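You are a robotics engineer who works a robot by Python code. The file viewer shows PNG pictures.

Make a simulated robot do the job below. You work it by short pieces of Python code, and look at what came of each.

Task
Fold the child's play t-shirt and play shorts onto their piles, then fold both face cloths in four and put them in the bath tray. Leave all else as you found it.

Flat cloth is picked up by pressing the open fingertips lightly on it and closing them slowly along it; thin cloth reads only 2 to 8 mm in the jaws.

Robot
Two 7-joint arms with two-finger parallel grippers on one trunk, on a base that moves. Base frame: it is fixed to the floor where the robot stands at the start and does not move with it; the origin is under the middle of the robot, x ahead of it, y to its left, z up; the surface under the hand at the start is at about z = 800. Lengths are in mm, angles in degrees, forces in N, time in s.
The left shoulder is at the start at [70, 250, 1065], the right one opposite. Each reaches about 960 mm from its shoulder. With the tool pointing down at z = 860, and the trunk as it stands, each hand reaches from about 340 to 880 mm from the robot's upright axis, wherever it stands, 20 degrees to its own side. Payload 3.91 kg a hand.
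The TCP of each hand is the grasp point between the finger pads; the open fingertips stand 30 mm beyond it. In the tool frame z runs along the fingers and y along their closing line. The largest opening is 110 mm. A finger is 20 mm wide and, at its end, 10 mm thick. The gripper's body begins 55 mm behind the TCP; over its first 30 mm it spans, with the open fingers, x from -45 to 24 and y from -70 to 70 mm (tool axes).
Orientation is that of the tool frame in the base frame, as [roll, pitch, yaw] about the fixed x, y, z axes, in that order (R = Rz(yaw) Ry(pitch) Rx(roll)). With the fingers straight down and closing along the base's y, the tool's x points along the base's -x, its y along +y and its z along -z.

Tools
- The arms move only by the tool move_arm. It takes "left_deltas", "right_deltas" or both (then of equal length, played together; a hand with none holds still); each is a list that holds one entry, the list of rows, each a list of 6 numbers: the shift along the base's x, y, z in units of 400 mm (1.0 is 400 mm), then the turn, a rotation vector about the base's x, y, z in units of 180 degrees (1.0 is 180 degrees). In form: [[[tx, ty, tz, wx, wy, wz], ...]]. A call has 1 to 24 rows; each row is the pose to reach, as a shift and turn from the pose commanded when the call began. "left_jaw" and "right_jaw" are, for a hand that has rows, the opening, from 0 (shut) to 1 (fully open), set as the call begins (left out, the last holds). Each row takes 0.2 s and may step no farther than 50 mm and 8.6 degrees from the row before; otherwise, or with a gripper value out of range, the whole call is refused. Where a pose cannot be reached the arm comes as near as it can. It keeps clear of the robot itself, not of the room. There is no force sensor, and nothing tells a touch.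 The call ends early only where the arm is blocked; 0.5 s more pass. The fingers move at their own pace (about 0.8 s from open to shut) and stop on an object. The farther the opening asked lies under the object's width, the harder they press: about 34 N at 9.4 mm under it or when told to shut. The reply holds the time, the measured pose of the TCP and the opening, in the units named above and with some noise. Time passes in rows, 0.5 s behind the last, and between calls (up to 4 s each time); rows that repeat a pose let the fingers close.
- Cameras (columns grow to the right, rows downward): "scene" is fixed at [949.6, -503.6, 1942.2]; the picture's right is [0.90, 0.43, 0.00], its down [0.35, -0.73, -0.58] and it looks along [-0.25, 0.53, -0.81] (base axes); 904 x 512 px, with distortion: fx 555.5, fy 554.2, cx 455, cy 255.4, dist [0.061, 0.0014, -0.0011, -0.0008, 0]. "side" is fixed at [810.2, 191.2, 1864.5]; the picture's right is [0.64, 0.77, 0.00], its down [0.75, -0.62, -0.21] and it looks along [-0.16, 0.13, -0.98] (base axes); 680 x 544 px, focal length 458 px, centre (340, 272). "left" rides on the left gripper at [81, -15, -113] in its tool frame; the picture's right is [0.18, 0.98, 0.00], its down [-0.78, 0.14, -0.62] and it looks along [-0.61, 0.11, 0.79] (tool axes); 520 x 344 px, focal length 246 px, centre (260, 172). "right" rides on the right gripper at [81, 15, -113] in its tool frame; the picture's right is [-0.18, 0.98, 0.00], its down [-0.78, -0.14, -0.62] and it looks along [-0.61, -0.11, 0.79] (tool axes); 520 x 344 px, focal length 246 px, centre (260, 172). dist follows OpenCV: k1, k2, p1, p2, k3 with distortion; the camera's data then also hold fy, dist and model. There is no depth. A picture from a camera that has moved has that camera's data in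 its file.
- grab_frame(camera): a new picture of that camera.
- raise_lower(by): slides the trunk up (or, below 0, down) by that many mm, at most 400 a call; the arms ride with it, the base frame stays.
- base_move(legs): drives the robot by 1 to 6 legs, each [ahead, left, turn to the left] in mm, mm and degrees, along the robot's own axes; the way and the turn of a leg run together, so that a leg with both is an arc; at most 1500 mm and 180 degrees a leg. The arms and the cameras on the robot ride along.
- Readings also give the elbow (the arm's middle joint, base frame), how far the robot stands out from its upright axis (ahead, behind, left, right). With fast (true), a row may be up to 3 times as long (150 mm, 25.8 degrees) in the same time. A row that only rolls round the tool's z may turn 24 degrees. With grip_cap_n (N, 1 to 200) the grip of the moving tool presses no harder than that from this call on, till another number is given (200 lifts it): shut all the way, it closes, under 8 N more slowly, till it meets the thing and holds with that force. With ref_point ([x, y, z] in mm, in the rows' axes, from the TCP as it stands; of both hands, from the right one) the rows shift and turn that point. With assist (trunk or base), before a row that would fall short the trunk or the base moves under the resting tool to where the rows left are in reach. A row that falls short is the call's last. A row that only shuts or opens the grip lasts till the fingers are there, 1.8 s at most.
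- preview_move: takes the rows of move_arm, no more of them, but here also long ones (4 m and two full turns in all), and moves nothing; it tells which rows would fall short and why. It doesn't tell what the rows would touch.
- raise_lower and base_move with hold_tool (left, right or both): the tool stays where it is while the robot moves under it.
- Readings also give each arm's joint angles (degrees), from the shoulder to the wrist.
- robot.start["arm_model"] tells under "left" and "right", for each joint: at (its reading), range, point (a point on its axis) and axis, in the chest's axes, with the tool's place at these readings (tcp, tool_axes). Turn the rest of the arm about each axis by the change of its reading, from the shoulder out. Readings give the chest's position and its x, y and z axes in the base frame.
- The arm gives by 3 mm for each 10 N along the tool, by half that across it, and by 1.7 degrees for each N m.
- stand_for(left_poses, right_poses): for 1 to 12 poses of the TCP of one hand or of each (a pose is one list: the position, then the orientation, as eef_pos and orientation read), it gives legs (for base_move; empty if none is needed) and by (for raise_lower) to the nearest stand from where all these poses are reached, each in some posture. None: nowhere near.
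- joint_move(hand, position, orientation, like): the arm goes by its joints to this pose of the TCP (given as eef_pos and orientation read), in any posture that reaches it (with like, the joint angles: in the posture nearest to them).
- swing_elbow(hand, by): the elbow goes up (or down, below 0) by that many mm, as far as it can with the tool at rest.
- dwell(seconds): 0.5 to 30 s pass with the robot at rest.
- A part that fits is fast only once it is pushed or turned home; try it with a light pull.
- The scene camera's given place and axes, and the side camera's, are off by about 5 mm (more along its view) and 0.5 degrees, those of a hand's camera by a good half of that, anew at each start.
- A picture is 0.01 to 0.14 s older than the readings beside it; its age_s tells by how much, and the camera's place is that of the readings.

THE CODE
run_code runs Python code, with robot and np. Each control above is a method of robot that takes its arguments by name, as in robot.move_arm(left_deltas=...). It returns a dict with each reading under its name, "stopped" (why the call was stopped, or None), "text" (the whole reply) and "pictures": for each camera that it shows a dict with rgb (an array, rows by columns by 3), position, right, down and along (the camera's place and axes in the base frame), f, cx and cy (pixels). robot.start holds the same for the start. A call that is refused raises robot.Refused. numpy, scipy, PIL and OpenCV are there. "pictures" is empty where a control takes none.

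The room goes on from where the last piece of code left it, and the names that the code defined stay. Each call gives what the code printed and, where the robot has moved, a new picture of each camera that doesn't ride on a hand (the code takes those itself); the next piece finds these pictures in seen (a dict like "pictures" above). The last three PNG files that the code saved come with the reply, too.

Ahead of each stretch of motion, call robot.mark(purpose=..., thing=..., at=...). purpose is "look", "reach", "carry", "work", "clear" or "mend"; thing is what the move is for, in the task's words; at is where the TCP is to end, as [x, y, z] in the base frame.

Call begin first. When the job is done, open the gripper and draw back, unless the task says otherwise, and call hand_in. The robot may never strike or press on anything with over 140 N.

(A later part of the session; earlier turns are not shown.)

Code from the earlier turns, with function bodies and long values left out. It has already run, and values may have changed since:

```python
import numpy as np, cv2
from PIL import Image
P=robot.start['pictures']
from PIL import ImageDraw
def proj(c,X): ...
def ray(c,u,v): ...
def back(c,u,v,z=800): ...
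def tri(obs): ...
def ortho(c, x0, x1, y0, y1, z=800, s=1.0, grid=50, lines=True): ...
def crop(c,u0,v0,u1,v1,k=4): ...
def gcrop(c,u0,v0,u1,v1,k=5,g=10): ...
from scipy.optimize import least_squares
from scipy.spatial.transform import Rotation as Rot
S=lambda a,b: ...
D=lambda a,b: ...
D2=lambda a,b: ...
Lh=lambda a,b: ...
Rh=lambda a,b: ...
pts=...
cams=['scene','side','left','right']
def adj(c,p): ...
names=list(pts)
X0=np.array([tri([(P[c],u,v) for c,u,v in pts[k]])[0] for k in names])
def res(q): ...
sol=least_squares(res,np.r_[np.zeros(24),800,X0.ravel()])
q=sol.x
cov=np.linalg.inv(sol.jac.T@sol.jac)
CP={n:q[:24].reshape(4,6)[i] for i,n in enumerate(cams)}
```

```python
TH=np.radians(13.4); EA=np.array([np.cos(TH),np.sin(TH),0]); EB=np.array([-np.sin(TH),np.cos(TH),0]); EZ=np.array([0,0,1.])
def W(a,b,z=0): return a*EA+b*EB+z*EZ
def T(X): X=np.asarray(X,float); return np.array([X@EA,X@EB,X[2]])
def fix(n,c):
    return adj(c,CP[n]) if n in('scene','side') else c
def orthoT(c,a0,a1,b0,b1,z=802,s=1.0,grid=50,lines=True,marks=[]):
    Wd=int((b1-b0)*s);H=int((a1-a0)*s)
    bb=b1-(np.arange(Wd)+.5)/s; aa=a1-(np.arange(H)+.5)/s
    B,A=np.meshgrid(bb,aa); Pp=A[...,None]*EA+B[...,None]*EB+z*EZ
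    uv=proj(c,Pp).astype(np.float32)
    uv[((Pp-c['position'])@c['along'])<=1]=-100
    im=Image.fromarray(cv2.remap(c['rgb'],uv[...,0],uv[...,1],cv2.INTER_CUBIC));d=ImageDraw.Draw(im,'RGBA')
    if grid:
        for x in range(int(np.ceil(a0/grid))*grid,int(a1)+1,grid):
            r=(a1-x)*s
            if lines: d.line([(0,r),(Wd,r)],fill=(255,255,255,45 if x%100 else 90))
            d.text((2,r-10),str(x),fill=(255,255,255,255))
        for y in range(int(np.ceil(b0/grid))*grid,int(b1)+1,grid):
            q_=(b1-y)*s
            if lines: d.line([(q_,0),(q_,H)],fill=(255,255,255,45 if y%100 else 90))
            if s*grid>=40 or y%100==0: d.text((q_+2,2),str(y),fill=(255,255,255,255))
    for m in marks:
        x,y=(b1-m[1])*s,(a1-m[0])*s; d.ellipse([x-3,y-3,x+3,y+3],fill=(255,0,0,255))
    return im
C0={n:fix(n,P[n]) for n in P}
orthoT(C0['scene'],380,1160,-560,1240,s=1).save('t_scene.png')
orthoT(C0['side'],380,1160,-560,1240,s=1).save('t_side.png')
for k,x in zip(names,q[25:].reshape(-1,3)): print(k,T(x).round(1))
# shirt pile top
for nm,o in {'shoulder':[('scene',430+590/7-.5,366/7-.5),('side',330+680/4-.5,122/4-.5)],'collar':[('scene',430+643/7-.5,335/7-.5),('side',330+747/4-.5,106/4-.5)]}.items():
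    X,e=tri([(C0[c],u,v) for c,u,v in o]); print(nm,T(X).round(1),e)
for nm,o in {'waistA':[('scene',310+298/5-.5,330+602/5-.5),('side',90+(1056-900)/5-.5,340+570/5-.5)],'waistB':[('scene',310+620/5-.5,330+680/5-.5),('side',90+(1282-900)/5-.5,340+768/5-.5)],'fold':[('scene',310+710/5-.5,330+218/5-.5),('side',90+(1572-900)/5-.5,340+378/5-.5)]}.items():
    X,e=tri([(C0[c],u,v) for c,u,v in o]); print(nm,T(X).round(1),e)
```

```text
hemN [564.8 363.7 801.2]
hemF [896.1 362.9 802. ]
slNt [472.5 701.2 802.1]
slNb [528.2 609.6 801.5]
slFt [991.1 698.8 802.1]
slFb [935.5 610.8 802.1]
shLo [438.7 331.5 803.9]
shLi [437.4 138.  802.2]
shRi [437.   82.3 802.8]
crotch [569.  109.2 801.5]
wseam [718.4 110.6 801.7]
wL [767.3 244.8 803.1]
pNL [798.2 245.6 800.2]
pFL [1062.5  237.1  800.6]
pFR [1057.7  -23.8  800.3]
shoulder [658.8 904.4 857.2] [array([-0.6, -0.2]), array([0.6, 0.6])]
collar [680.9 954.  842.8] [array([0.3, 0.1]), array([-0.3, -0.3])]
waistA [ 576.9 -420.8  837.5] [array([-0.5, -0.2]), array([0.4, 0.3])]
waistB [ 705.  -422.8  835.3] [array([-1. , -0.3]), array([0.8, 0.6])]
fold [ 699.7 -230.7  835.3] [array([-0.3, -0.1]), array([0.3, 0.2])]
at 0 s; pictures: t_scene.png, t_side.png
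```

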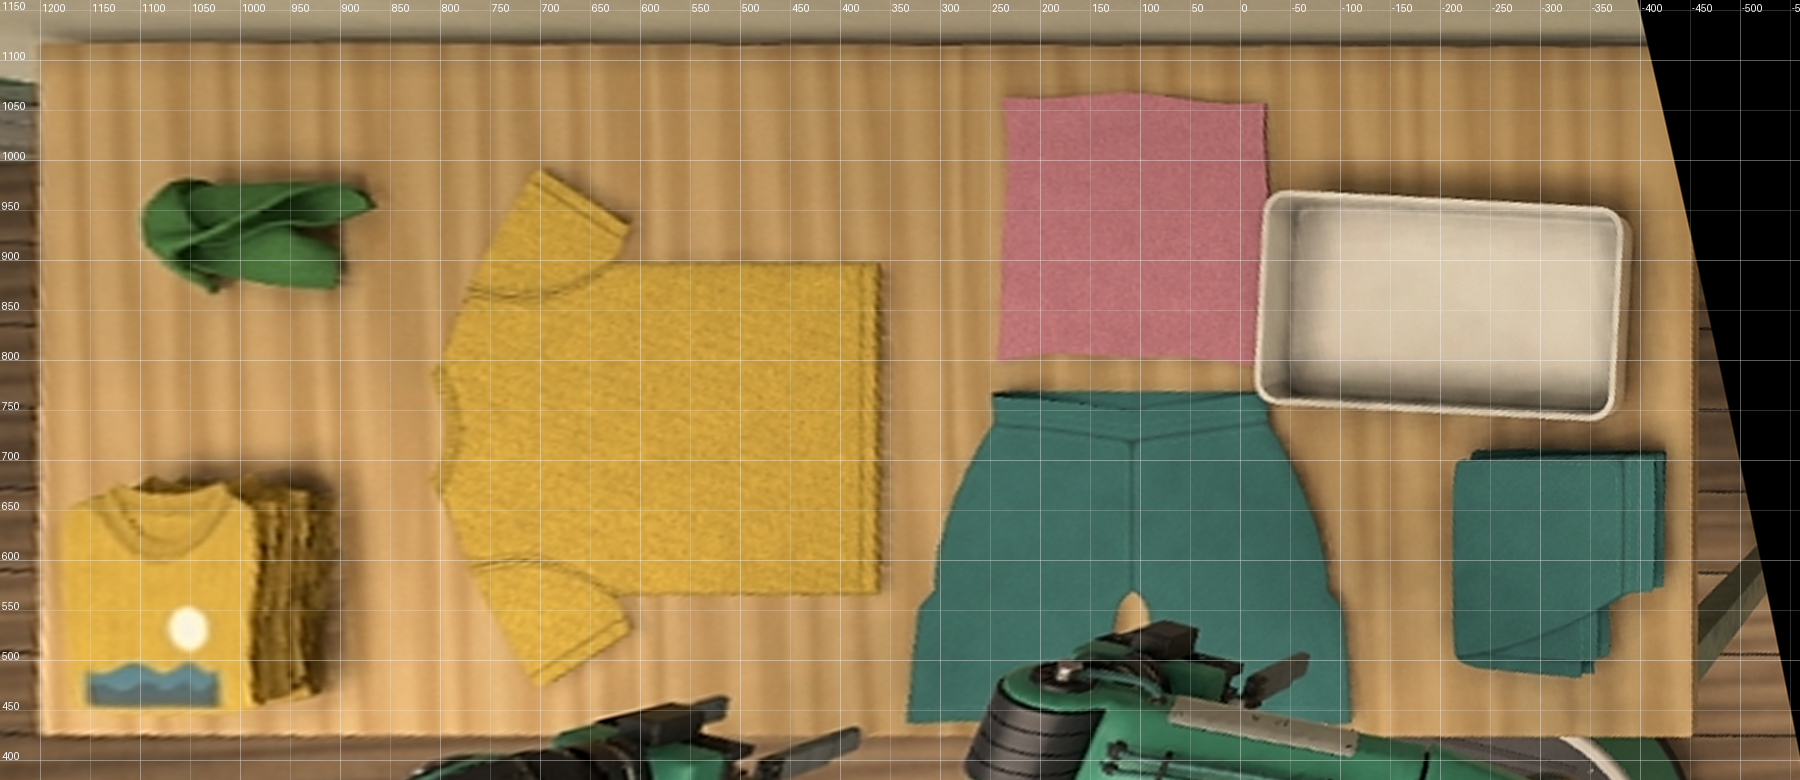

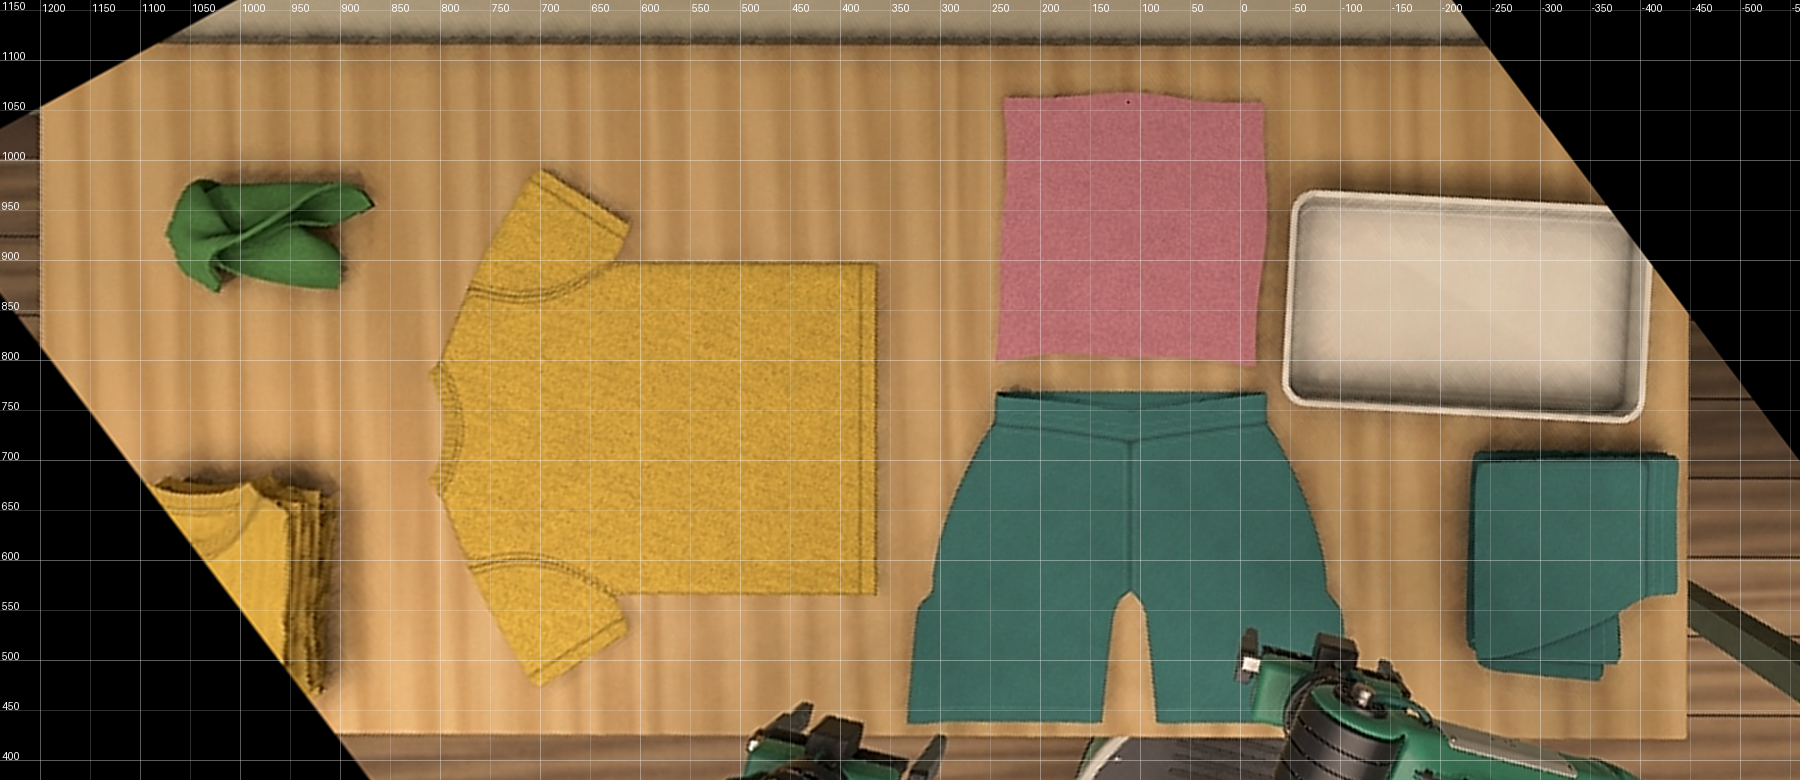

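```python
def cat(ims):
    w=sum(i.size[0] for i in ims);h=max(i.size[1] for i in ims); o=Image.new('RGB',(w,h));x=0
    for i in ims:o.paste(i,(x,0));x+=i.size[0]
    return o
cat([orthoT(C0[n],400,750,830,1150,z=857,s=2.5) for n in('scene','side')]).save('a.png')
cat([orthoT(C0[n],450,770,-470,-170,z=836,s=2.5) for n in('scene','side')]).save('b.png')
cat([orthoT(C0[n],700,1020,-430,0,z=855,s=2) for n in('scene','side')]).save('c.png')
import inspect
print([m for m in dir(robot) if not m.startswith('_')])
```

```text
['Refused', 'start']
at 0 s; pictures: a.png, b.png, c.png
```

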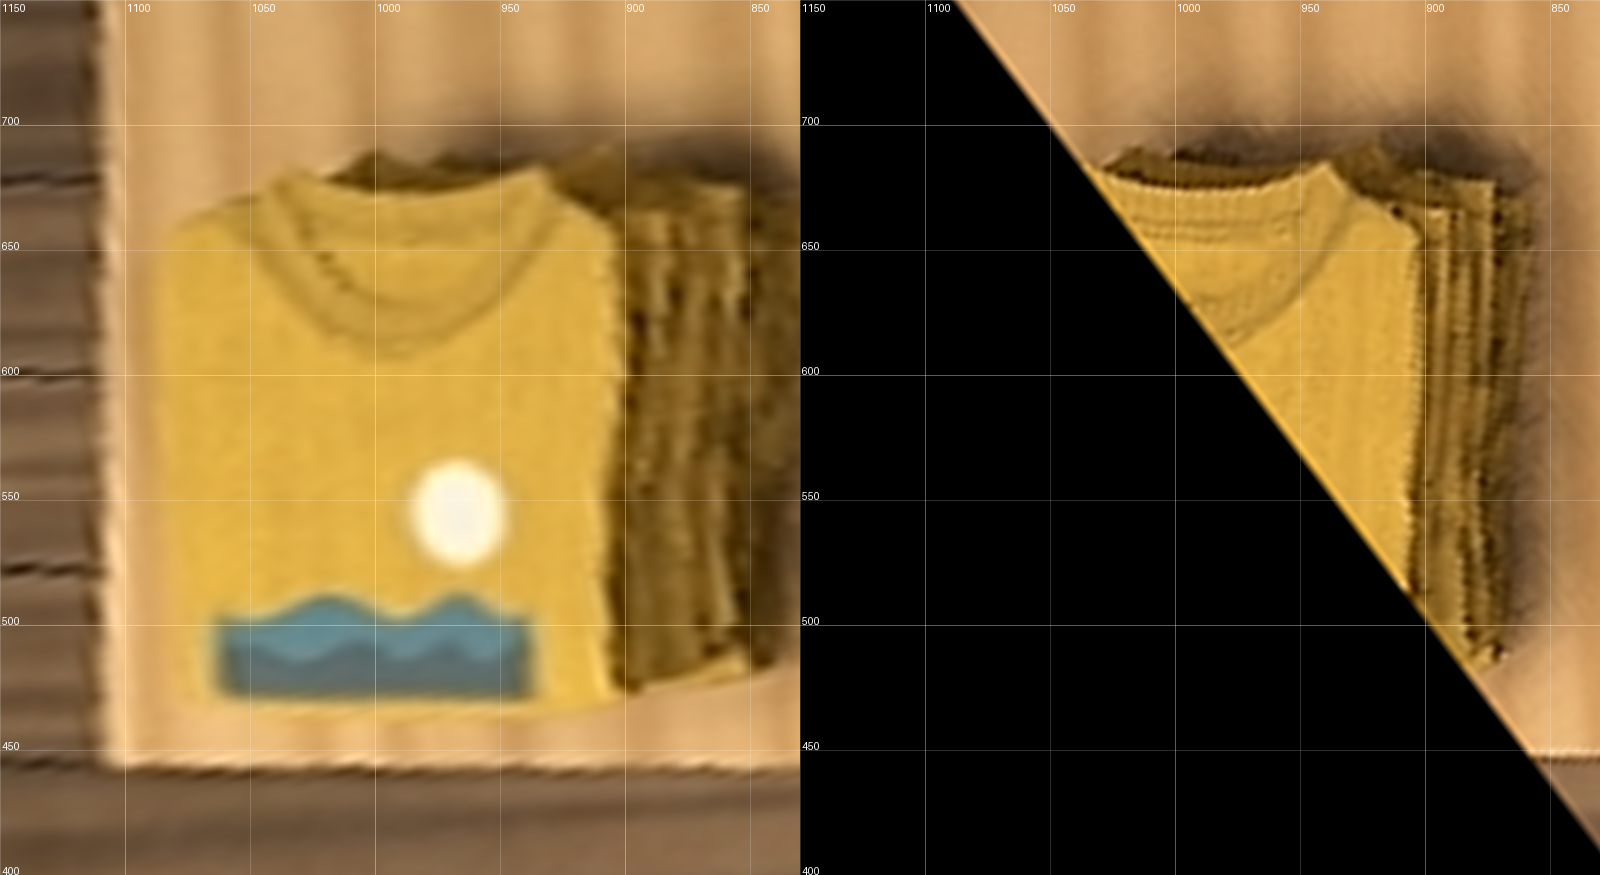

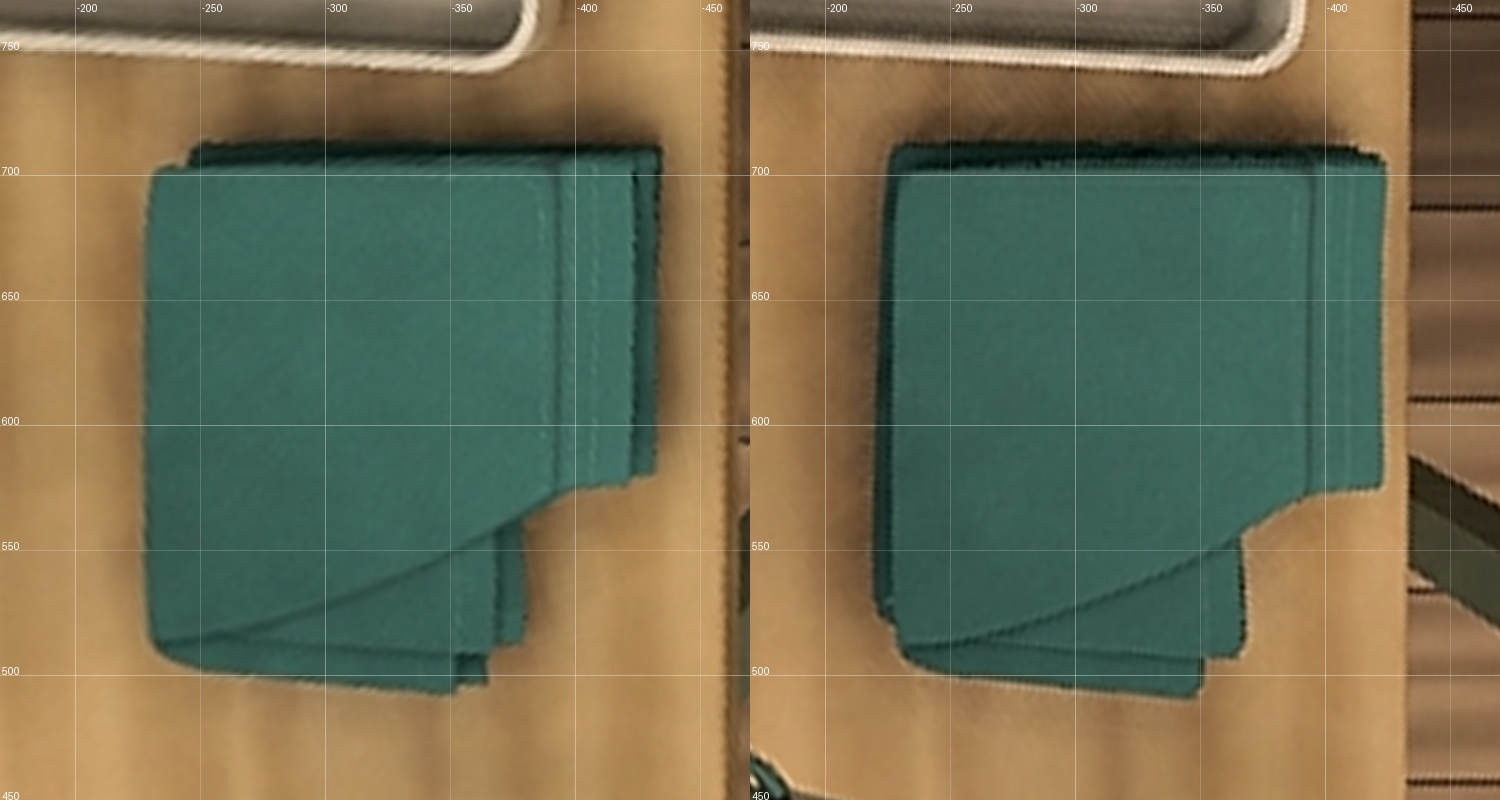

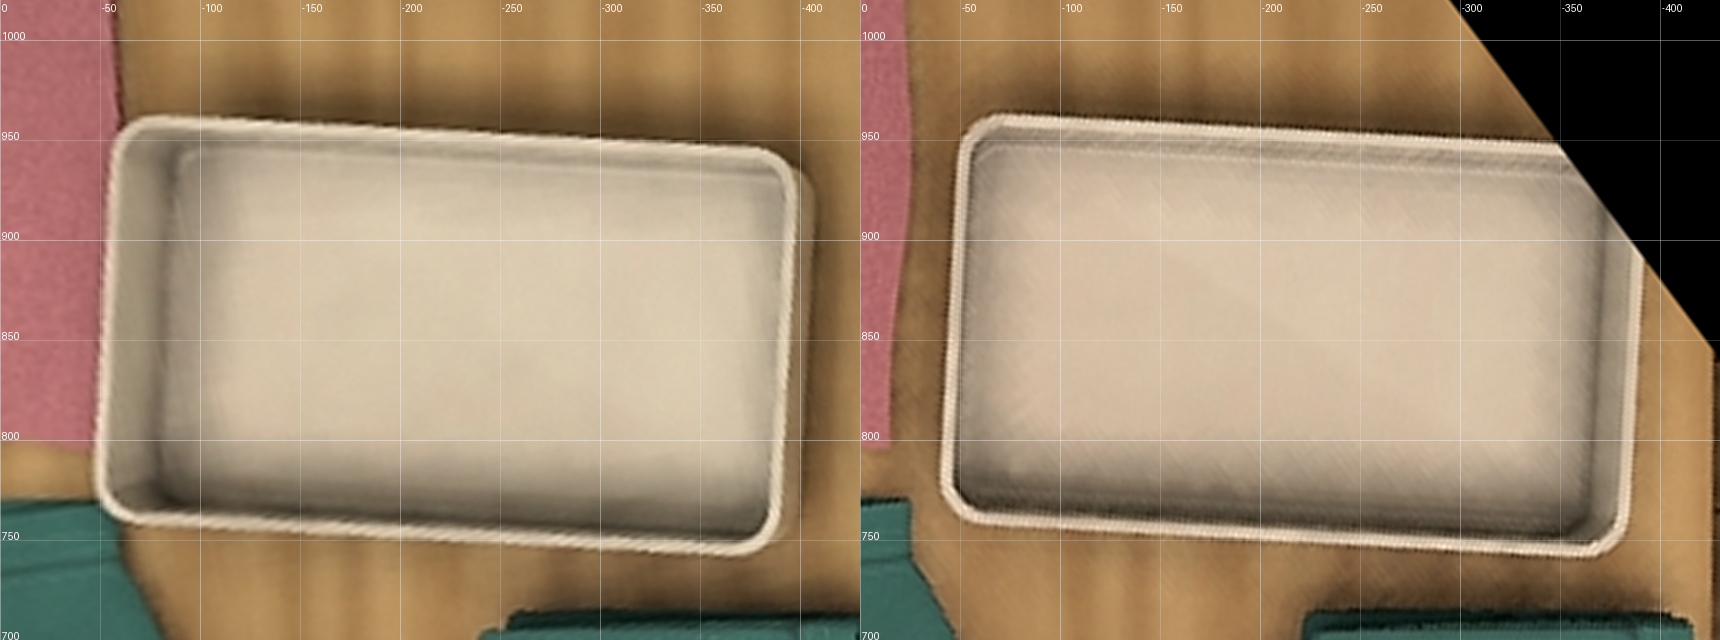

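```python
for nm,o in {'estop':[('scene',277,286),('side',188,175)],'chestcorner':[('scene',197,280),('side',128,160)]}.items():
    X,e=tri([(C0[c],u,v) for c,u,v in o]); print(nm,X.round(1),e)
print('far wall base',T(back(C0['scene'],560,7,0)),T(back(C0['scene'],615,13,0)))
for z in(0,200,400,600): print('leg?',z,T(back(C0['left'],160/2.5,45/2.5,z)).round())
AM=robot.start['arm_model']
def fk(h,qd,full=False):
    m=AM[h]; R=np.eye(3); t=np.zeros(3); pts_=[]
    for i in range(7):
        ax=np.array(m['axis'][i]);p=np.array(m['point'][i])
        pts_.append(R@p+t)
        Ri=Rot.from_rotvec(ax/np.linalg.norm(ax)*np.radians(qd[i]-m['at'][i])).as_matrix()
        t=R@(p-Ri@p)+t; R=R@Ri
    tcp=R@np.array(m['tcp'])+t; A=R@np.array(m['tool_axes']).T
    return (tcp,A,pts_) if full else (tcp,A)
def ik(h,p,R,q0,wmid=0.02):
    rg=np.array(AM[h]['range']); mid=rg.mean(1); hw=(rg[:,1]-rg[:,0])/2
    def f(qq):
        t,A=fk(h,qq); return np.r_[t-p,200*Rot.from_matrix(A@R.T).as_rotvec(),wmid*100*((qq-mid)/hw)**3]
    s=least_squares(f,np.clip(q0,rg[:,0]+.1,rg[:,1]-.1),bounds=(rg[:,0],rg[:,1]),max_nfev=60)
    return s.x,np.linalg.norm(s.fun[:6])
R0=np.diag([-1.,1,-1])
def RT(yaw=0,tilt=0,tdir=0):
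    # in table frame: yaw about z; then fingers lean by tilt toward direction tdir (deg from +a)
    d=np.radians(tdir); ax=np.array([np.sin(d),-np.cos(d),0])
    return Rot.from_rotvec(ax*np.radians(tilt)).as_matrix()@Rot.from_euler('z',yaw,degrees=True).as_matrix()@R0
print(RT(0,30,0)[:,2])
def chk(h,tip,R,base,zc,q0=None):
    p=np.array(tip,float)-30*R[:,2]-np.array([base[0]+4,base[1]+2,zc])
    if q0 is None: q0=np.array([50,50,-30,90,80,-90,50.])
    return ik(h,p,R,q0)
base=(180,600)
for zc in(1065,1150,1220):
  print('zc',zc)
  for yl,yr in((90,-90),(-90,90)):
    print(' yaw',yl,yr)
    for h,y,L in(('left',yl,[((513,672,800),0),((745,672,820),-35),((950,672,800),0),((715,672,820),35)]),('right',yr,[((585,380,800),0),((675,380,815),-35),((877,380,800),0),((787,380,815),35)])):
        for tip,tl in L:
            qq,e=chk(h,tip,RT(y,tl,0),base,zc); print('  ',h,tip,tl,qq.round(),round(e,1))
```

```text
estop [-87.7 204.1 257.3] [array([0.1, 0.1]), array([-0.1, -0.1])]
chestcorner [-244.8   66.9  357.7] [array([8.4, 3.9]), array([-6.9, -5.8])]
far wall base [ 757.20326238 2701.4903023     0.        ] [1096.94837051 2700.15329337    0.        ]
leg? 0 [ 464. -407.    0.]
leg? 200 [ 451. -270.  200.]
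leg? 400 [ 439. -133.  400.]
leg? 600 [426.   4. 600.]
[ 0.5        0.        -0.8660254]
zc 1065
 yaw 90 -90
   left (513, 672, 800) 0 [  44.   28.  -57.  137.   65. -115.  172.] 43.8
   left (745, 672, 820) -35 [  94.   17. -107.   71.  126.  -98.  142.] 0.0
   left (950, 672, 800) 0 [ 86.   8. -91.  47.  88. -87. 129.] 0.0
   left (715, 672, 820) 35 [  42.   20.  -52.  126.   20. -113.  150.] 0.1
   right (585, 380, 800) 0 [ 85.  57. -94. 134.  83. -86. 167.] 0.0
   right (675, 380, 815) -35 [  97.   39. -111.   94.  122.  -96.  140.] 0.0
   right (877, 380, 800) 0 [ 87.  34. -93.  77.  89. -85. 133.] 0.1
   right (787, 380, 815) 35 [ 43.  42. -44. 121.  35. -94. 142.] 0.0
 yaw -90 90
   left (513, 672, 800) 0 [  95.   28. -104.  137.   85.  -79.   19.] 0.0
   left (745, 672, 820) -35 [  91.   17. -102.   71.  123. -100.  -37.] 0.0
   left (950, 672, 800) 0 [ 86.   8. -91.  47.  89. -87. -51.] 0.0
   left (715, 672, 820) 35 [  92.   30. -104.  126.   49.  -84.   11.] 0.0
   right (585, 380, 800) 0 [ 89.  57. -98. 134.  84. -84. -13.] 0.0
   right (675, 380, 815) -35 [  94.   40. -107.   94.  120.  -98.  -39.] 0.0
   right (877, 380, 800) 0 [ 89.  34. -95.  77.  90. -84. -47.] 0.0
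   right (787, 380, 815) 35 [ 76.  53. -85. 121.  47. -77. -18.] 0.0
zc 1150
 yaw 90 -90
   left (513, 672, 800) 0 [  34.   27.  -62.  133.   50. -115.  172.] 13.0
   left (745, 672, 820) -35 [  84.   16. -105.   67.  119.  -95.  139.] 0.0
   left (950, 672, 800) 0 [ 77.   6. -85.  42.  79. -83. 126.] 0.0
   left (715, 672, 820) 35 [  21.   12.  -41.  122.   -0. -104.  132.] 0.1
   right (585, 380, 800) 0 [ 59.  56. -79. 130.  67. -90. 163.] 0.0
   right (675, 380, 815) -35 [  87.   38. -108.   90.  114.  -92.  138.] 0.0
   right (877, 380, 800) 0 [ 78.  33. -89.  74.  82. -82. 132.] 0.0
   right (787, 380, 815) 35 [ 22.  28. -27. 117.  18. -92. 125.] 0.0
 yaw -90 90
   left (513, 672, 800) 0 [  80.   29. -106.  133.   69.  -81.   18.] 0.0
   left (745, 672, 820) -35 [  82.   16. -101.   67.  116.  -97.  -40.] 0.0
   left (950, 672, 800) 0 [ 78.   6. -87.  42.  81. -83. -54.] 0.0
   left (715, 672, 820) 35 [  75.   31. -100.  122.   35.  -86.    7.] 0.0
   right (585, 380, 800) 0 [ 73.  56. -95. 130.  70. -82. -14.] 0.0
   right (675, 380, 815) -35 [  84.   39. -105.   90.  112.  -94.  -41.] 0.0
   right (877, 380, 800) 0 [ 79.  33. -91.  74.  83. -81. -48.] 0.0
   right (787, 380, 815) 35 [ 60.  51. -79. 117.  35. -74. -20.] 0.0
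zc 1220
 yaw 90 -90
   left (513, 672, 800) 0 [  30.   27.  -67.  128.   41. -110.  170.] 0.0
   left (745, 672, 820) -35 [  77.   14. -102.   61.  112.  -94.  136.] 0.0
   left (950, 672, 800) 0 [ 71.   2. -79.  33.  71. -79. 121.] 0.0
   left (715, 672, 820) 35 [ 13.  11. -40. 116.  -6. -93. 130.] 0.1
   right (585, 380, 800) 0 [ 39.  52. -66. 125.  55. -92. 156.] 0.0
   right (675, 380, 815) -35 [  77.   37. -105.   85.  108.  -90.  136.] 0.0
   right (877, 380, 800) 0 [ 60.  28. -68.  69.  63. -87. 126.] 0.1
   right (787, 380, 815) 35 [ 13.  21. -22. 111.  10. -84. 117.] 0.0
 yaw -90 90
   left (513, 672, 800) 0 [  67.   30. -105.  128.   58.  -82.   13.] 0.0
   left (745, 672, 820) -35 [  75.   14. -100.   61.  110.  -95.  -43.] 0.0
   left (950, 672, 800) 0 [ 71.   2. -82.  33.  74. -79. -58.] 0.0
   left (715, 672, 820) 35 [ 57.  31. -91. 116.  22. -85.  -1.] 0.0
   right (585, 380, 800) 0 [ 60.  54. -92. 125.  61. -80. -16.] 0.0
   right (675, 380, 815) -35 [  76.   37. -103.   85.  106.  -92.  -44.] 0.0
   right (877, 380, 800) 0 [ 71.  30. -87.  69.  77. -78. -50.] 0.0
   right (787, 380, 815) 35 [ 46.  47. -71. 111.  26. -71. -24.] 0.0
at 0 s; pictures: none, as the robot has not moved
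```

```python
RW=Rot.from_euler('z',TH).as_matrix()
CMD={}; LAST={}
def meas(r,h):
    return np.array(r[h+'_eef_pos'],float),Rot.from_euler('xyz',r[h+'_orientation'],degrees=True).as_matrix()
def sync(r,hands=('left','right')):
    for h in hands: CMD[h]=meas(r,h)
def tipT(p,R): return RW.T@(p+30*R[:,2]),RW.T@R
def toW(tip,R): 
    Rw=RW@R; return RW@np.array(tip,float)-30*Rw[:,2],Rw
def cur(h): return tipT(*CMD[h])
def rep(r):
    LAST.update(r)
    s='t %.1f stopped %s'%(r['t'],r['stopped'])
    for h in('left','right'):
        t,R=tipT(*meas(r,h)); tc,Rc=cur(h)
        s+='\n  %s tip %s (err %s, %.1f deg) gap %.1f q %s'%(h,t.round(1),(t-tc).round(1),np.degrees(Rot.from_matrix(R@Rc.T).magnitude()),r[h+'_finger_gap'],np.round(r[h+'_joint angles']).astype(int))
    x,y,hd=r['robot x, y, heading']; s+='\n  base %s hd %.1f chest z %.0f'%(T([x,y,0])[:2].round(),hd-13.4,r['chest position'][2])
    print(s)
def arcleg(a,b,hd=0):
    x,y,h0=LAST['robot x, y, heading']; d=W(a,b)[:2]-[x,y]; turn=hd+13.4-h0
    ang=np.radians(h0+turn/2); k=1/np.sinc(np.radians(turn)/2/np.pi)
    return [float(k*(d[0]*np.cos(ang)+d[1]*np.sin(ang))),float(k*(-d[0]*np.sin(ang)+d[1]*np.cos(ang))),float(turn)]
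def mark(p,thing,tip,R=None):
    at=toW(tip,R0 if R is None else R)[0]; robot.mark(purpose=p,thing=thing,at=[round(float(v),1) for v in at])
sync(robot.start); rep(robot.start)
mark('reach','play t-shirt',(513,672,801))
r=robot.raise_lower(by=90); sync(r); rep(r)
leg=arcleg(175,600); print(leg)
r=robot.base_move(legs=[leg]); sync(r); rep(r); print(r['text'])
```

```text
t 0.0 stopped None
  left tip [478.2 324.9 933.7] (err [0. 0. 0.], 0.0 deg) gap 110.2 q [  32   81  -11  128   97 -111   43]
  right tip [540.4 -65.3 920.2] (err [0. 0. 0.], 0.0 deg) gap 110.0 q [  78    5  -63   92   77 -115   80]
  base [-2. -0.] hd -13.3 chest z 1065
t 1.6 stopped None
  left tip [ 478.7  324.4 1022.1] (err [0. 0. 0.], 0.0 deg) gap 110.2 q [  32   81  -11  128   97 -111   43]
  right tip [ 542.2  -65.4 1008.8] (err [0. 0. 0.], 0.0 deg) gap 110.0 q [  78    5  -63   91   77 -116   80]
  base [-2. -0.] hd -13.3 chest z 1154
[106.36110519443025, 618.2106360954772, 13.3]
t 5.6 stopped None
  left tip [ 578.8 1017.9 1023.3] (err [0. 0. 0.], 0.0 deg) gap 110.2 q [  32   81  -11  128   97 -111   43]
  right tip [ 726.1  652.2 1009.3] (err [0. 0. 0.], 0.0 deg) gap 110.0 q [  78    5  -63   92   77 -116   80]
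  base [185. 598.] hd -0.6 chest z 1154
t: 5.6
left_eef_pos: [327.2, 1124.4, 1053.3]
left_orientation: [-179.9, -0.2, -167.2]
left_finger_gap: 110.2
left_joint angles: [32.1, 81.1, -11.2, 128.2, 97.3, -111.3, 43.0]
left_elbow: [17.1, 1277.6, 1106.7]
right_eef_pos: [555.2, 802.8, 1039.3]
right_orientation: [-179.8, -0.1, -167.2]
right_finger_gap: 110.0
right_joint angles: [77.6, 5.1, -63.1, 91.5, 76.9, -115.5, 80.4]
right_elbow: [551.3, 466.4, 1078.4]
trunk travel left (down, up): [-589.0, 351.0]
robot x, y, heading: [41.7, 624.4, 12.8]
stands out: [587.0, 290.0, 727.0, 337.0]
chest position: [43.2, 625.2, 1154.1]
chest axes: [[0.9752, 0.2211, -0.0033], [-0.2211, 0.9752, -0.0024], [0.0027, 0.0031, 1.0]]
at 6 s; pictures: scene, side
```

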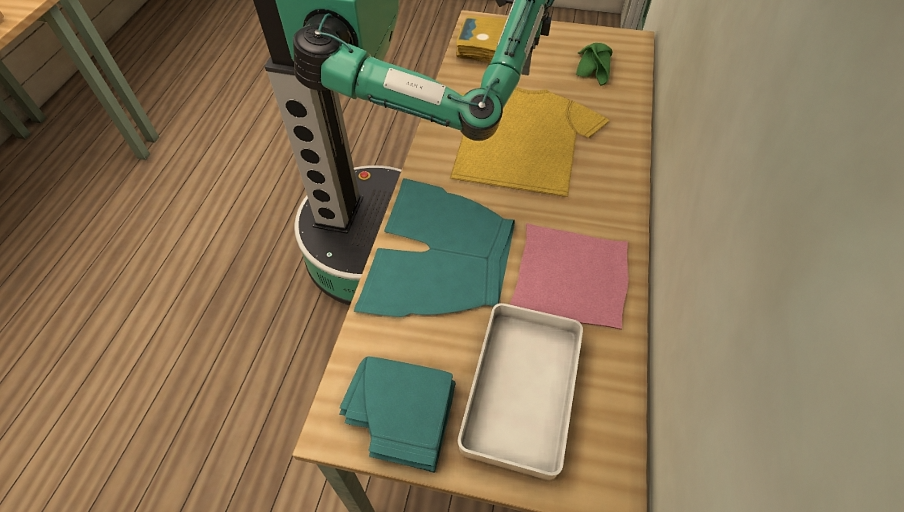

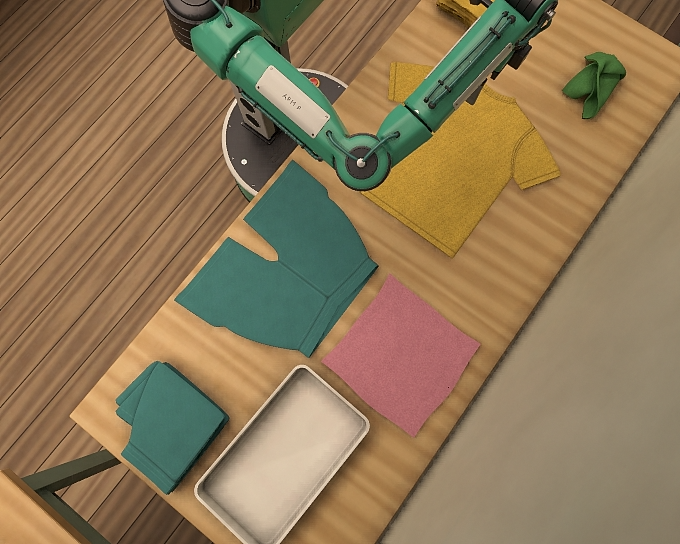

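```python
from scipy.interpolate import PchipInterpolator
from scipy.spatial.transform import Slerp
def grab(n):
    r=robot.grab_frame(camera=n); return fix(n,r['pictures'][n])
def plan(left=None,right=None,step=40,dang=8.0,nrows=None,ease=False):
    K={h:[cur(h)]+[(np.array(k[0],float),k[1]) for k in ks] for h,ks in(('left',left),('right',right)) if ks}
    m=len(next(iter(K.values())))-1
    steps=np.broadcast_to(step,(m,))
    cost=np.zeros(m)
    for h,ks in K.items():
        assert len(ks)==m+1
        for i in range(m):
            d=max(np.linalg.norm(ks[i+1][0]-ks[i][0]),np.linalg.norm(toW(*ks[i+1])[0]-toW(*ks[i])[0]))
            an=np.degrees(Rot.from_matrix(ks[i+1][1]@ks[i][1].T).magnitude())
            cost[i]=max(cost[i],d/steps[i],an/dang,0.05)
    s=np.r_[0,np.cumsum(cost)]; n=nrows or int(np.ceil(s[-1]))
    while True:
        u=np.arange(1,n+1)/n*s[-1]; u[-1]=s[-1]; out={}; ok=True
        for h,ks in K.items():
            pp=PchipInterpolator(s,np.array([k[0] for k in ks]))(u)
            rr=Slerp(s,Rot.from_matrix(np.array([k[1] for k in ks])))(u).as_matrix()
            out[h]=[toW(p,R) for p,R in zip(pp,rr)]
            prev=CMD[h]
            for w in out[h]:
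                if np.linalg.norm(w[0]-prev[0])>49 or np.degrees(Rot.from_matrix(w[1]@prev[1].T).magnitude())>8.5: ok=False
                prev=w
        if ok: return out
        n+=1
def deltas(h,ws):
    p0,Rr=CMD[h]
    return [[[float(v) for v in np.r_[(p-p0)/400,Rot.from_matrix(R@Rr.T).as_rotvec()/np.pi]] for p,R in ws]]
def prev(pl):
    n=len(next(iter(pl.values()))); idx=np.unique(np.linspace(0,n-1,min(n,24)).round().astype(int))
    r=robot.preview_move(**{h+'_deltas':deltas(h,[ws[i] for i in idx]) for h,ws in pl.items()}); print(n,'rows:',r['text'][:900]); return r
def run(pl,lj=None,rj=None,quiet=False,**kw):
    n=len(next(iter(pl.values()))); nch=int(np.ceil(n/24)); bounds=np.linspace(0,n,nch+1).round().astype(int)
    for i0,i1 in zip(bounds[:-1],bounds[1:]):
        a={h+'_deltas':deltas(h,ws[i0:i1]) for h,ws in pl.items()}
        if i0==0:
            if lj is not None and 'left' in pl: a['left_jaw']=lj/110
            if rj is not None and 'right' in pl: a['right_jaw']=rj/110
        r=robot.move_arm(**a,**kw)
        for h,ws in pl.items(): CMD[h]=ws[i1-1]
        if r['stopped']:
            rep(r); print(r['text'][:600]); sync(r,pl.keys()); raise RuntimeError('stopped')
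    if not quiet: rep(r)
    else: LAST.update(r)
    return r
def go(left=None,right=None,lj=None,rj=None,step=40,dang=8.0,nrows=None,quiet=False,**kw):
    return run(plan(left,right,step,dang,nrows),lj,rj,quiet,**kw)
def show(name,a0,a1,b0,b1,cams=('scene','side'),z=803,s=1.6,marks=[],lines=True):
    ims=[orthoT(grab(n),a0,a1,b0,b1,z=z,s=s,marks=marks,lines=lines) for n in cams]; cat(ims).save(name)
def hands(name='hands.png',k=1.7):
    cs=[grab('left'),grab('right')]
    cat([Image.fromarray(c['rgb']).resize((int(520*k),int(344*k)),Image.BICUBIC) for c in cs]).save(name); return cs
cl,cr=hands()
cat([orthoT(cl,400,1050,780,1200,z=857,s=1.5),orthoT(cr,450,1100,350,1050,z=803,s=1.5)]).save('a.png')
RL=RT(-90);RR=RT(90)
pl=plan(left=[((514,672,835),RL)],right=[((586,381,835),RR)],step=45); prev(pl)
```

```text
12 rows: every row is in reach
at 6 s; pictures: scene, side, hands.png, a.png
```

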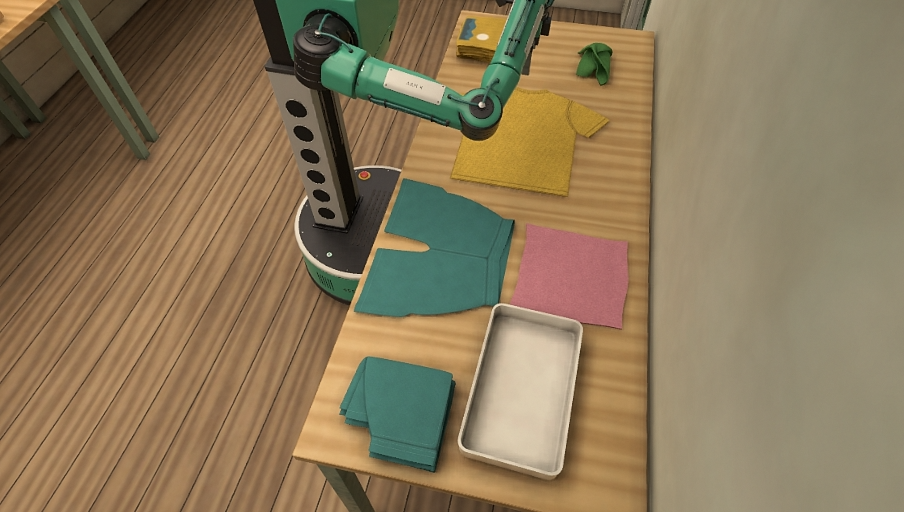

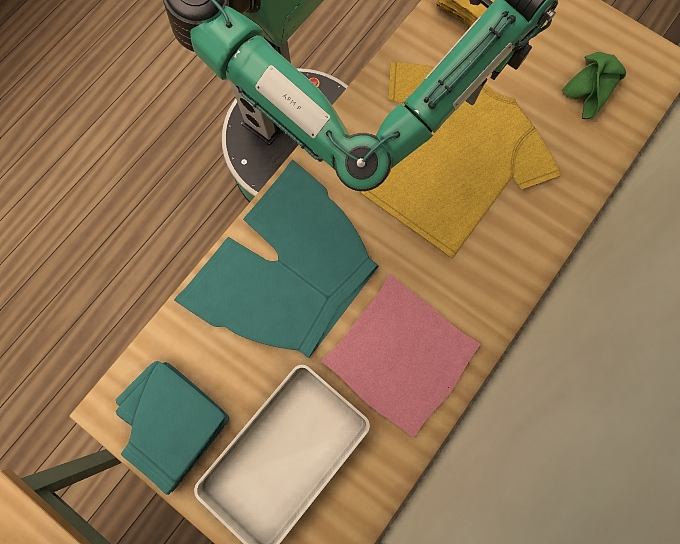

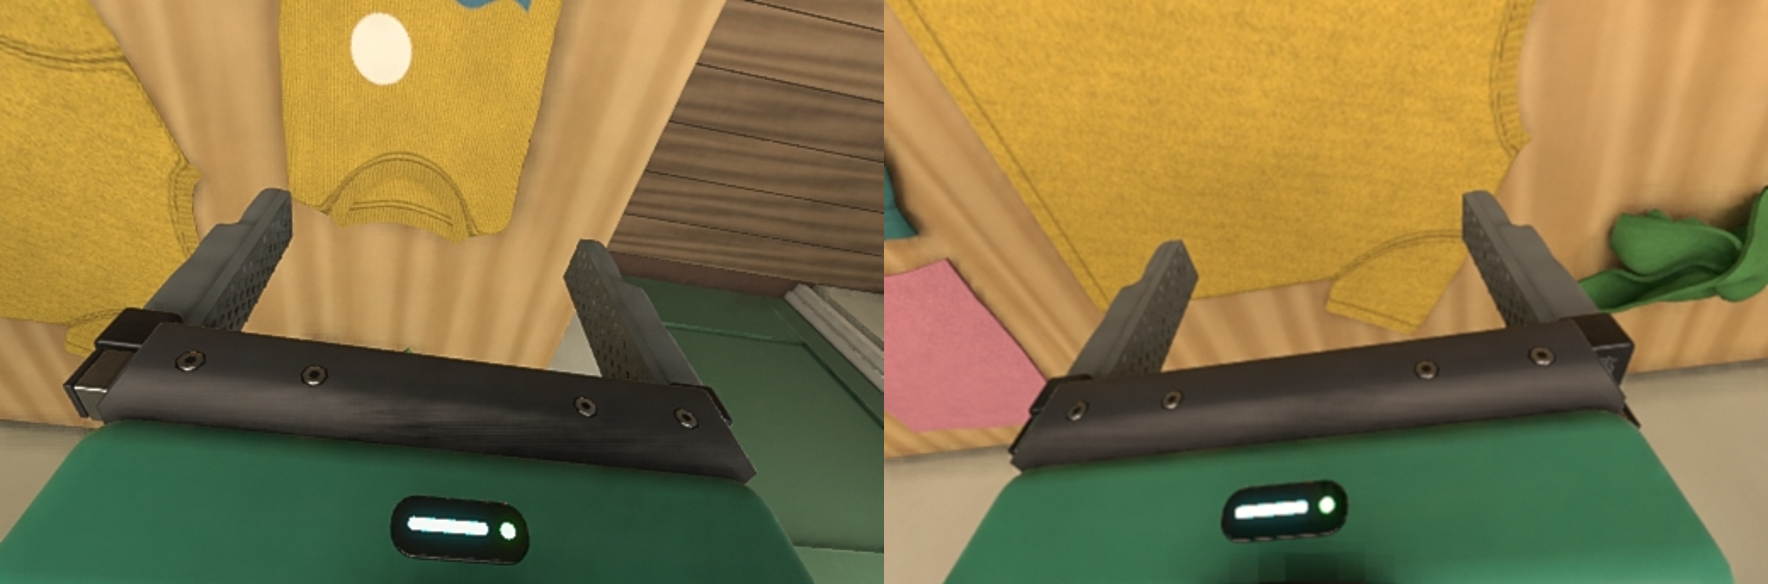

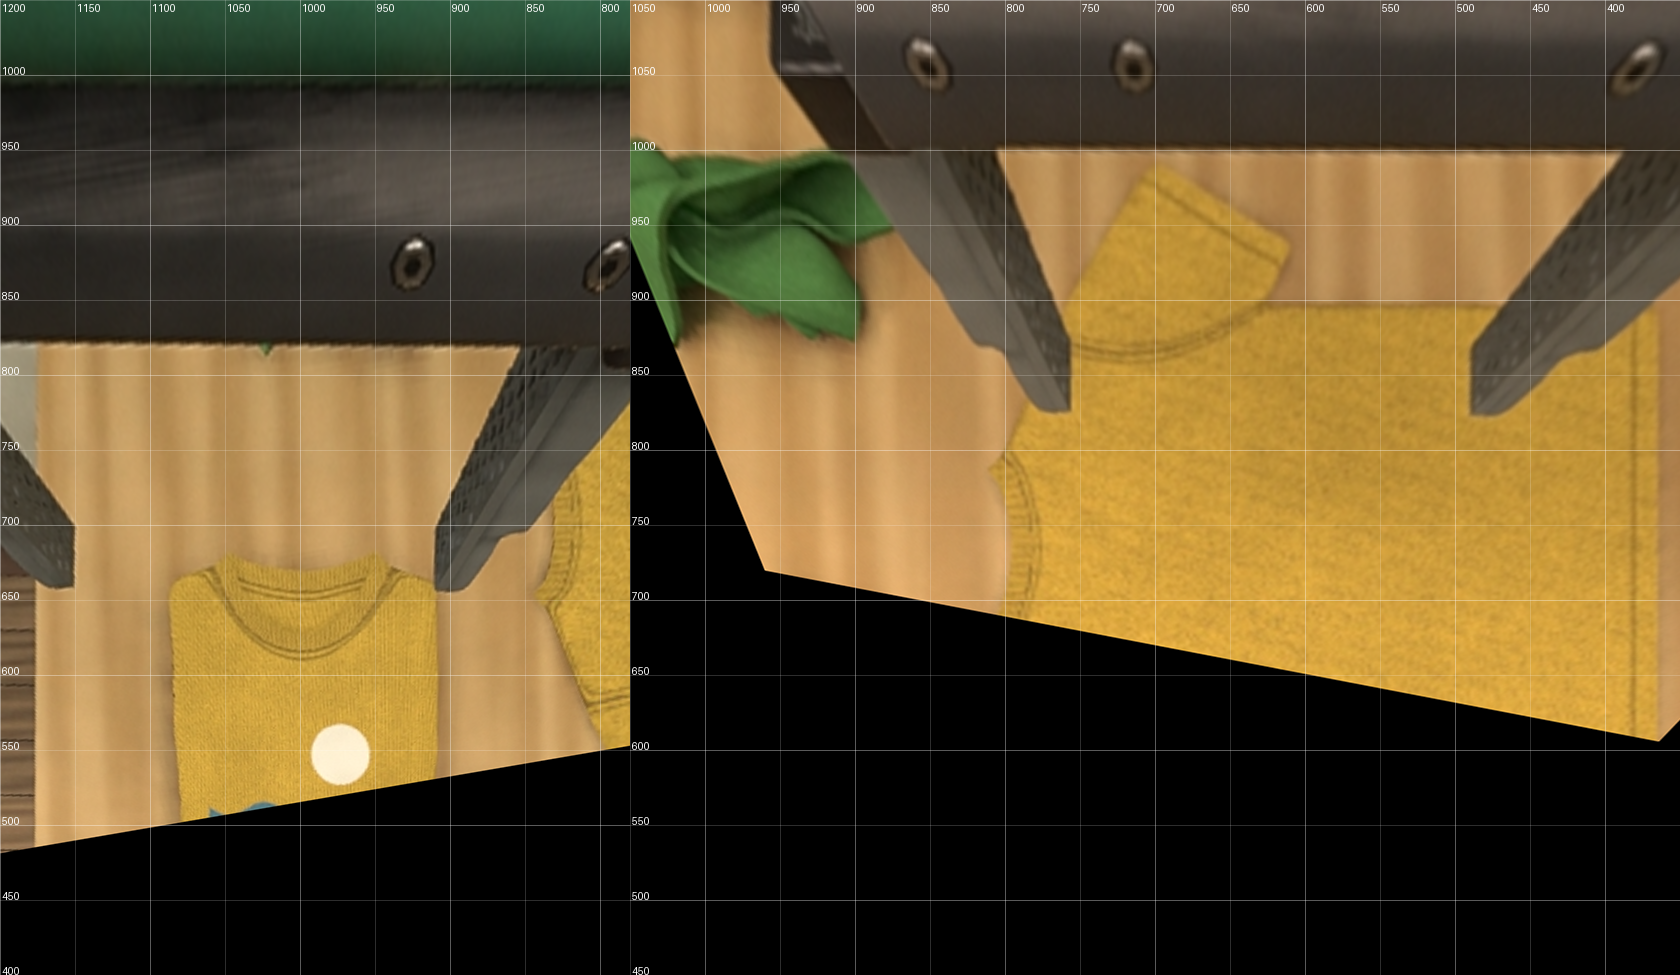

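```python
mark('reach','play t-shirt near sleeve and hem corner',(516,672,800))
go(left=[((520,690,880),RT(-86)),((516,672,820),RL)],right=[((595,395,880),RT(86)),((588,383,820),RR)],lj=36,rj=36,step=[45,30])
cl,cr=hands()
cat([orthoT(cl,430,630,600,800,z=803,s=4,grid=10,lines=False,marks=[(498,672),(534,672)]),orthoT(cr,500,700,280,480,z=803,s=4,grid=10,lines=False,marks=[(570,383),(606,383)])]).save('a.png')
```

```text
t 9.2 stopped None
  left tip [516.5 671.2 821.8] (err [ 0.5 -0.8  1.8], 0.3 deg) gap 36.0 q [ 66  32 -89 136  67 -96  13]
  right tip [586.4 381.  822.3] (err [-1.6 -2.   2.3], 0.4 deg) gap 35.7 q [ 72  55 -90 132  73 -86 -13]
  base [185. 598.] hd -0.6 chest z 1152
at 9 s; pictures: scene, side, hands.png, a.png
```

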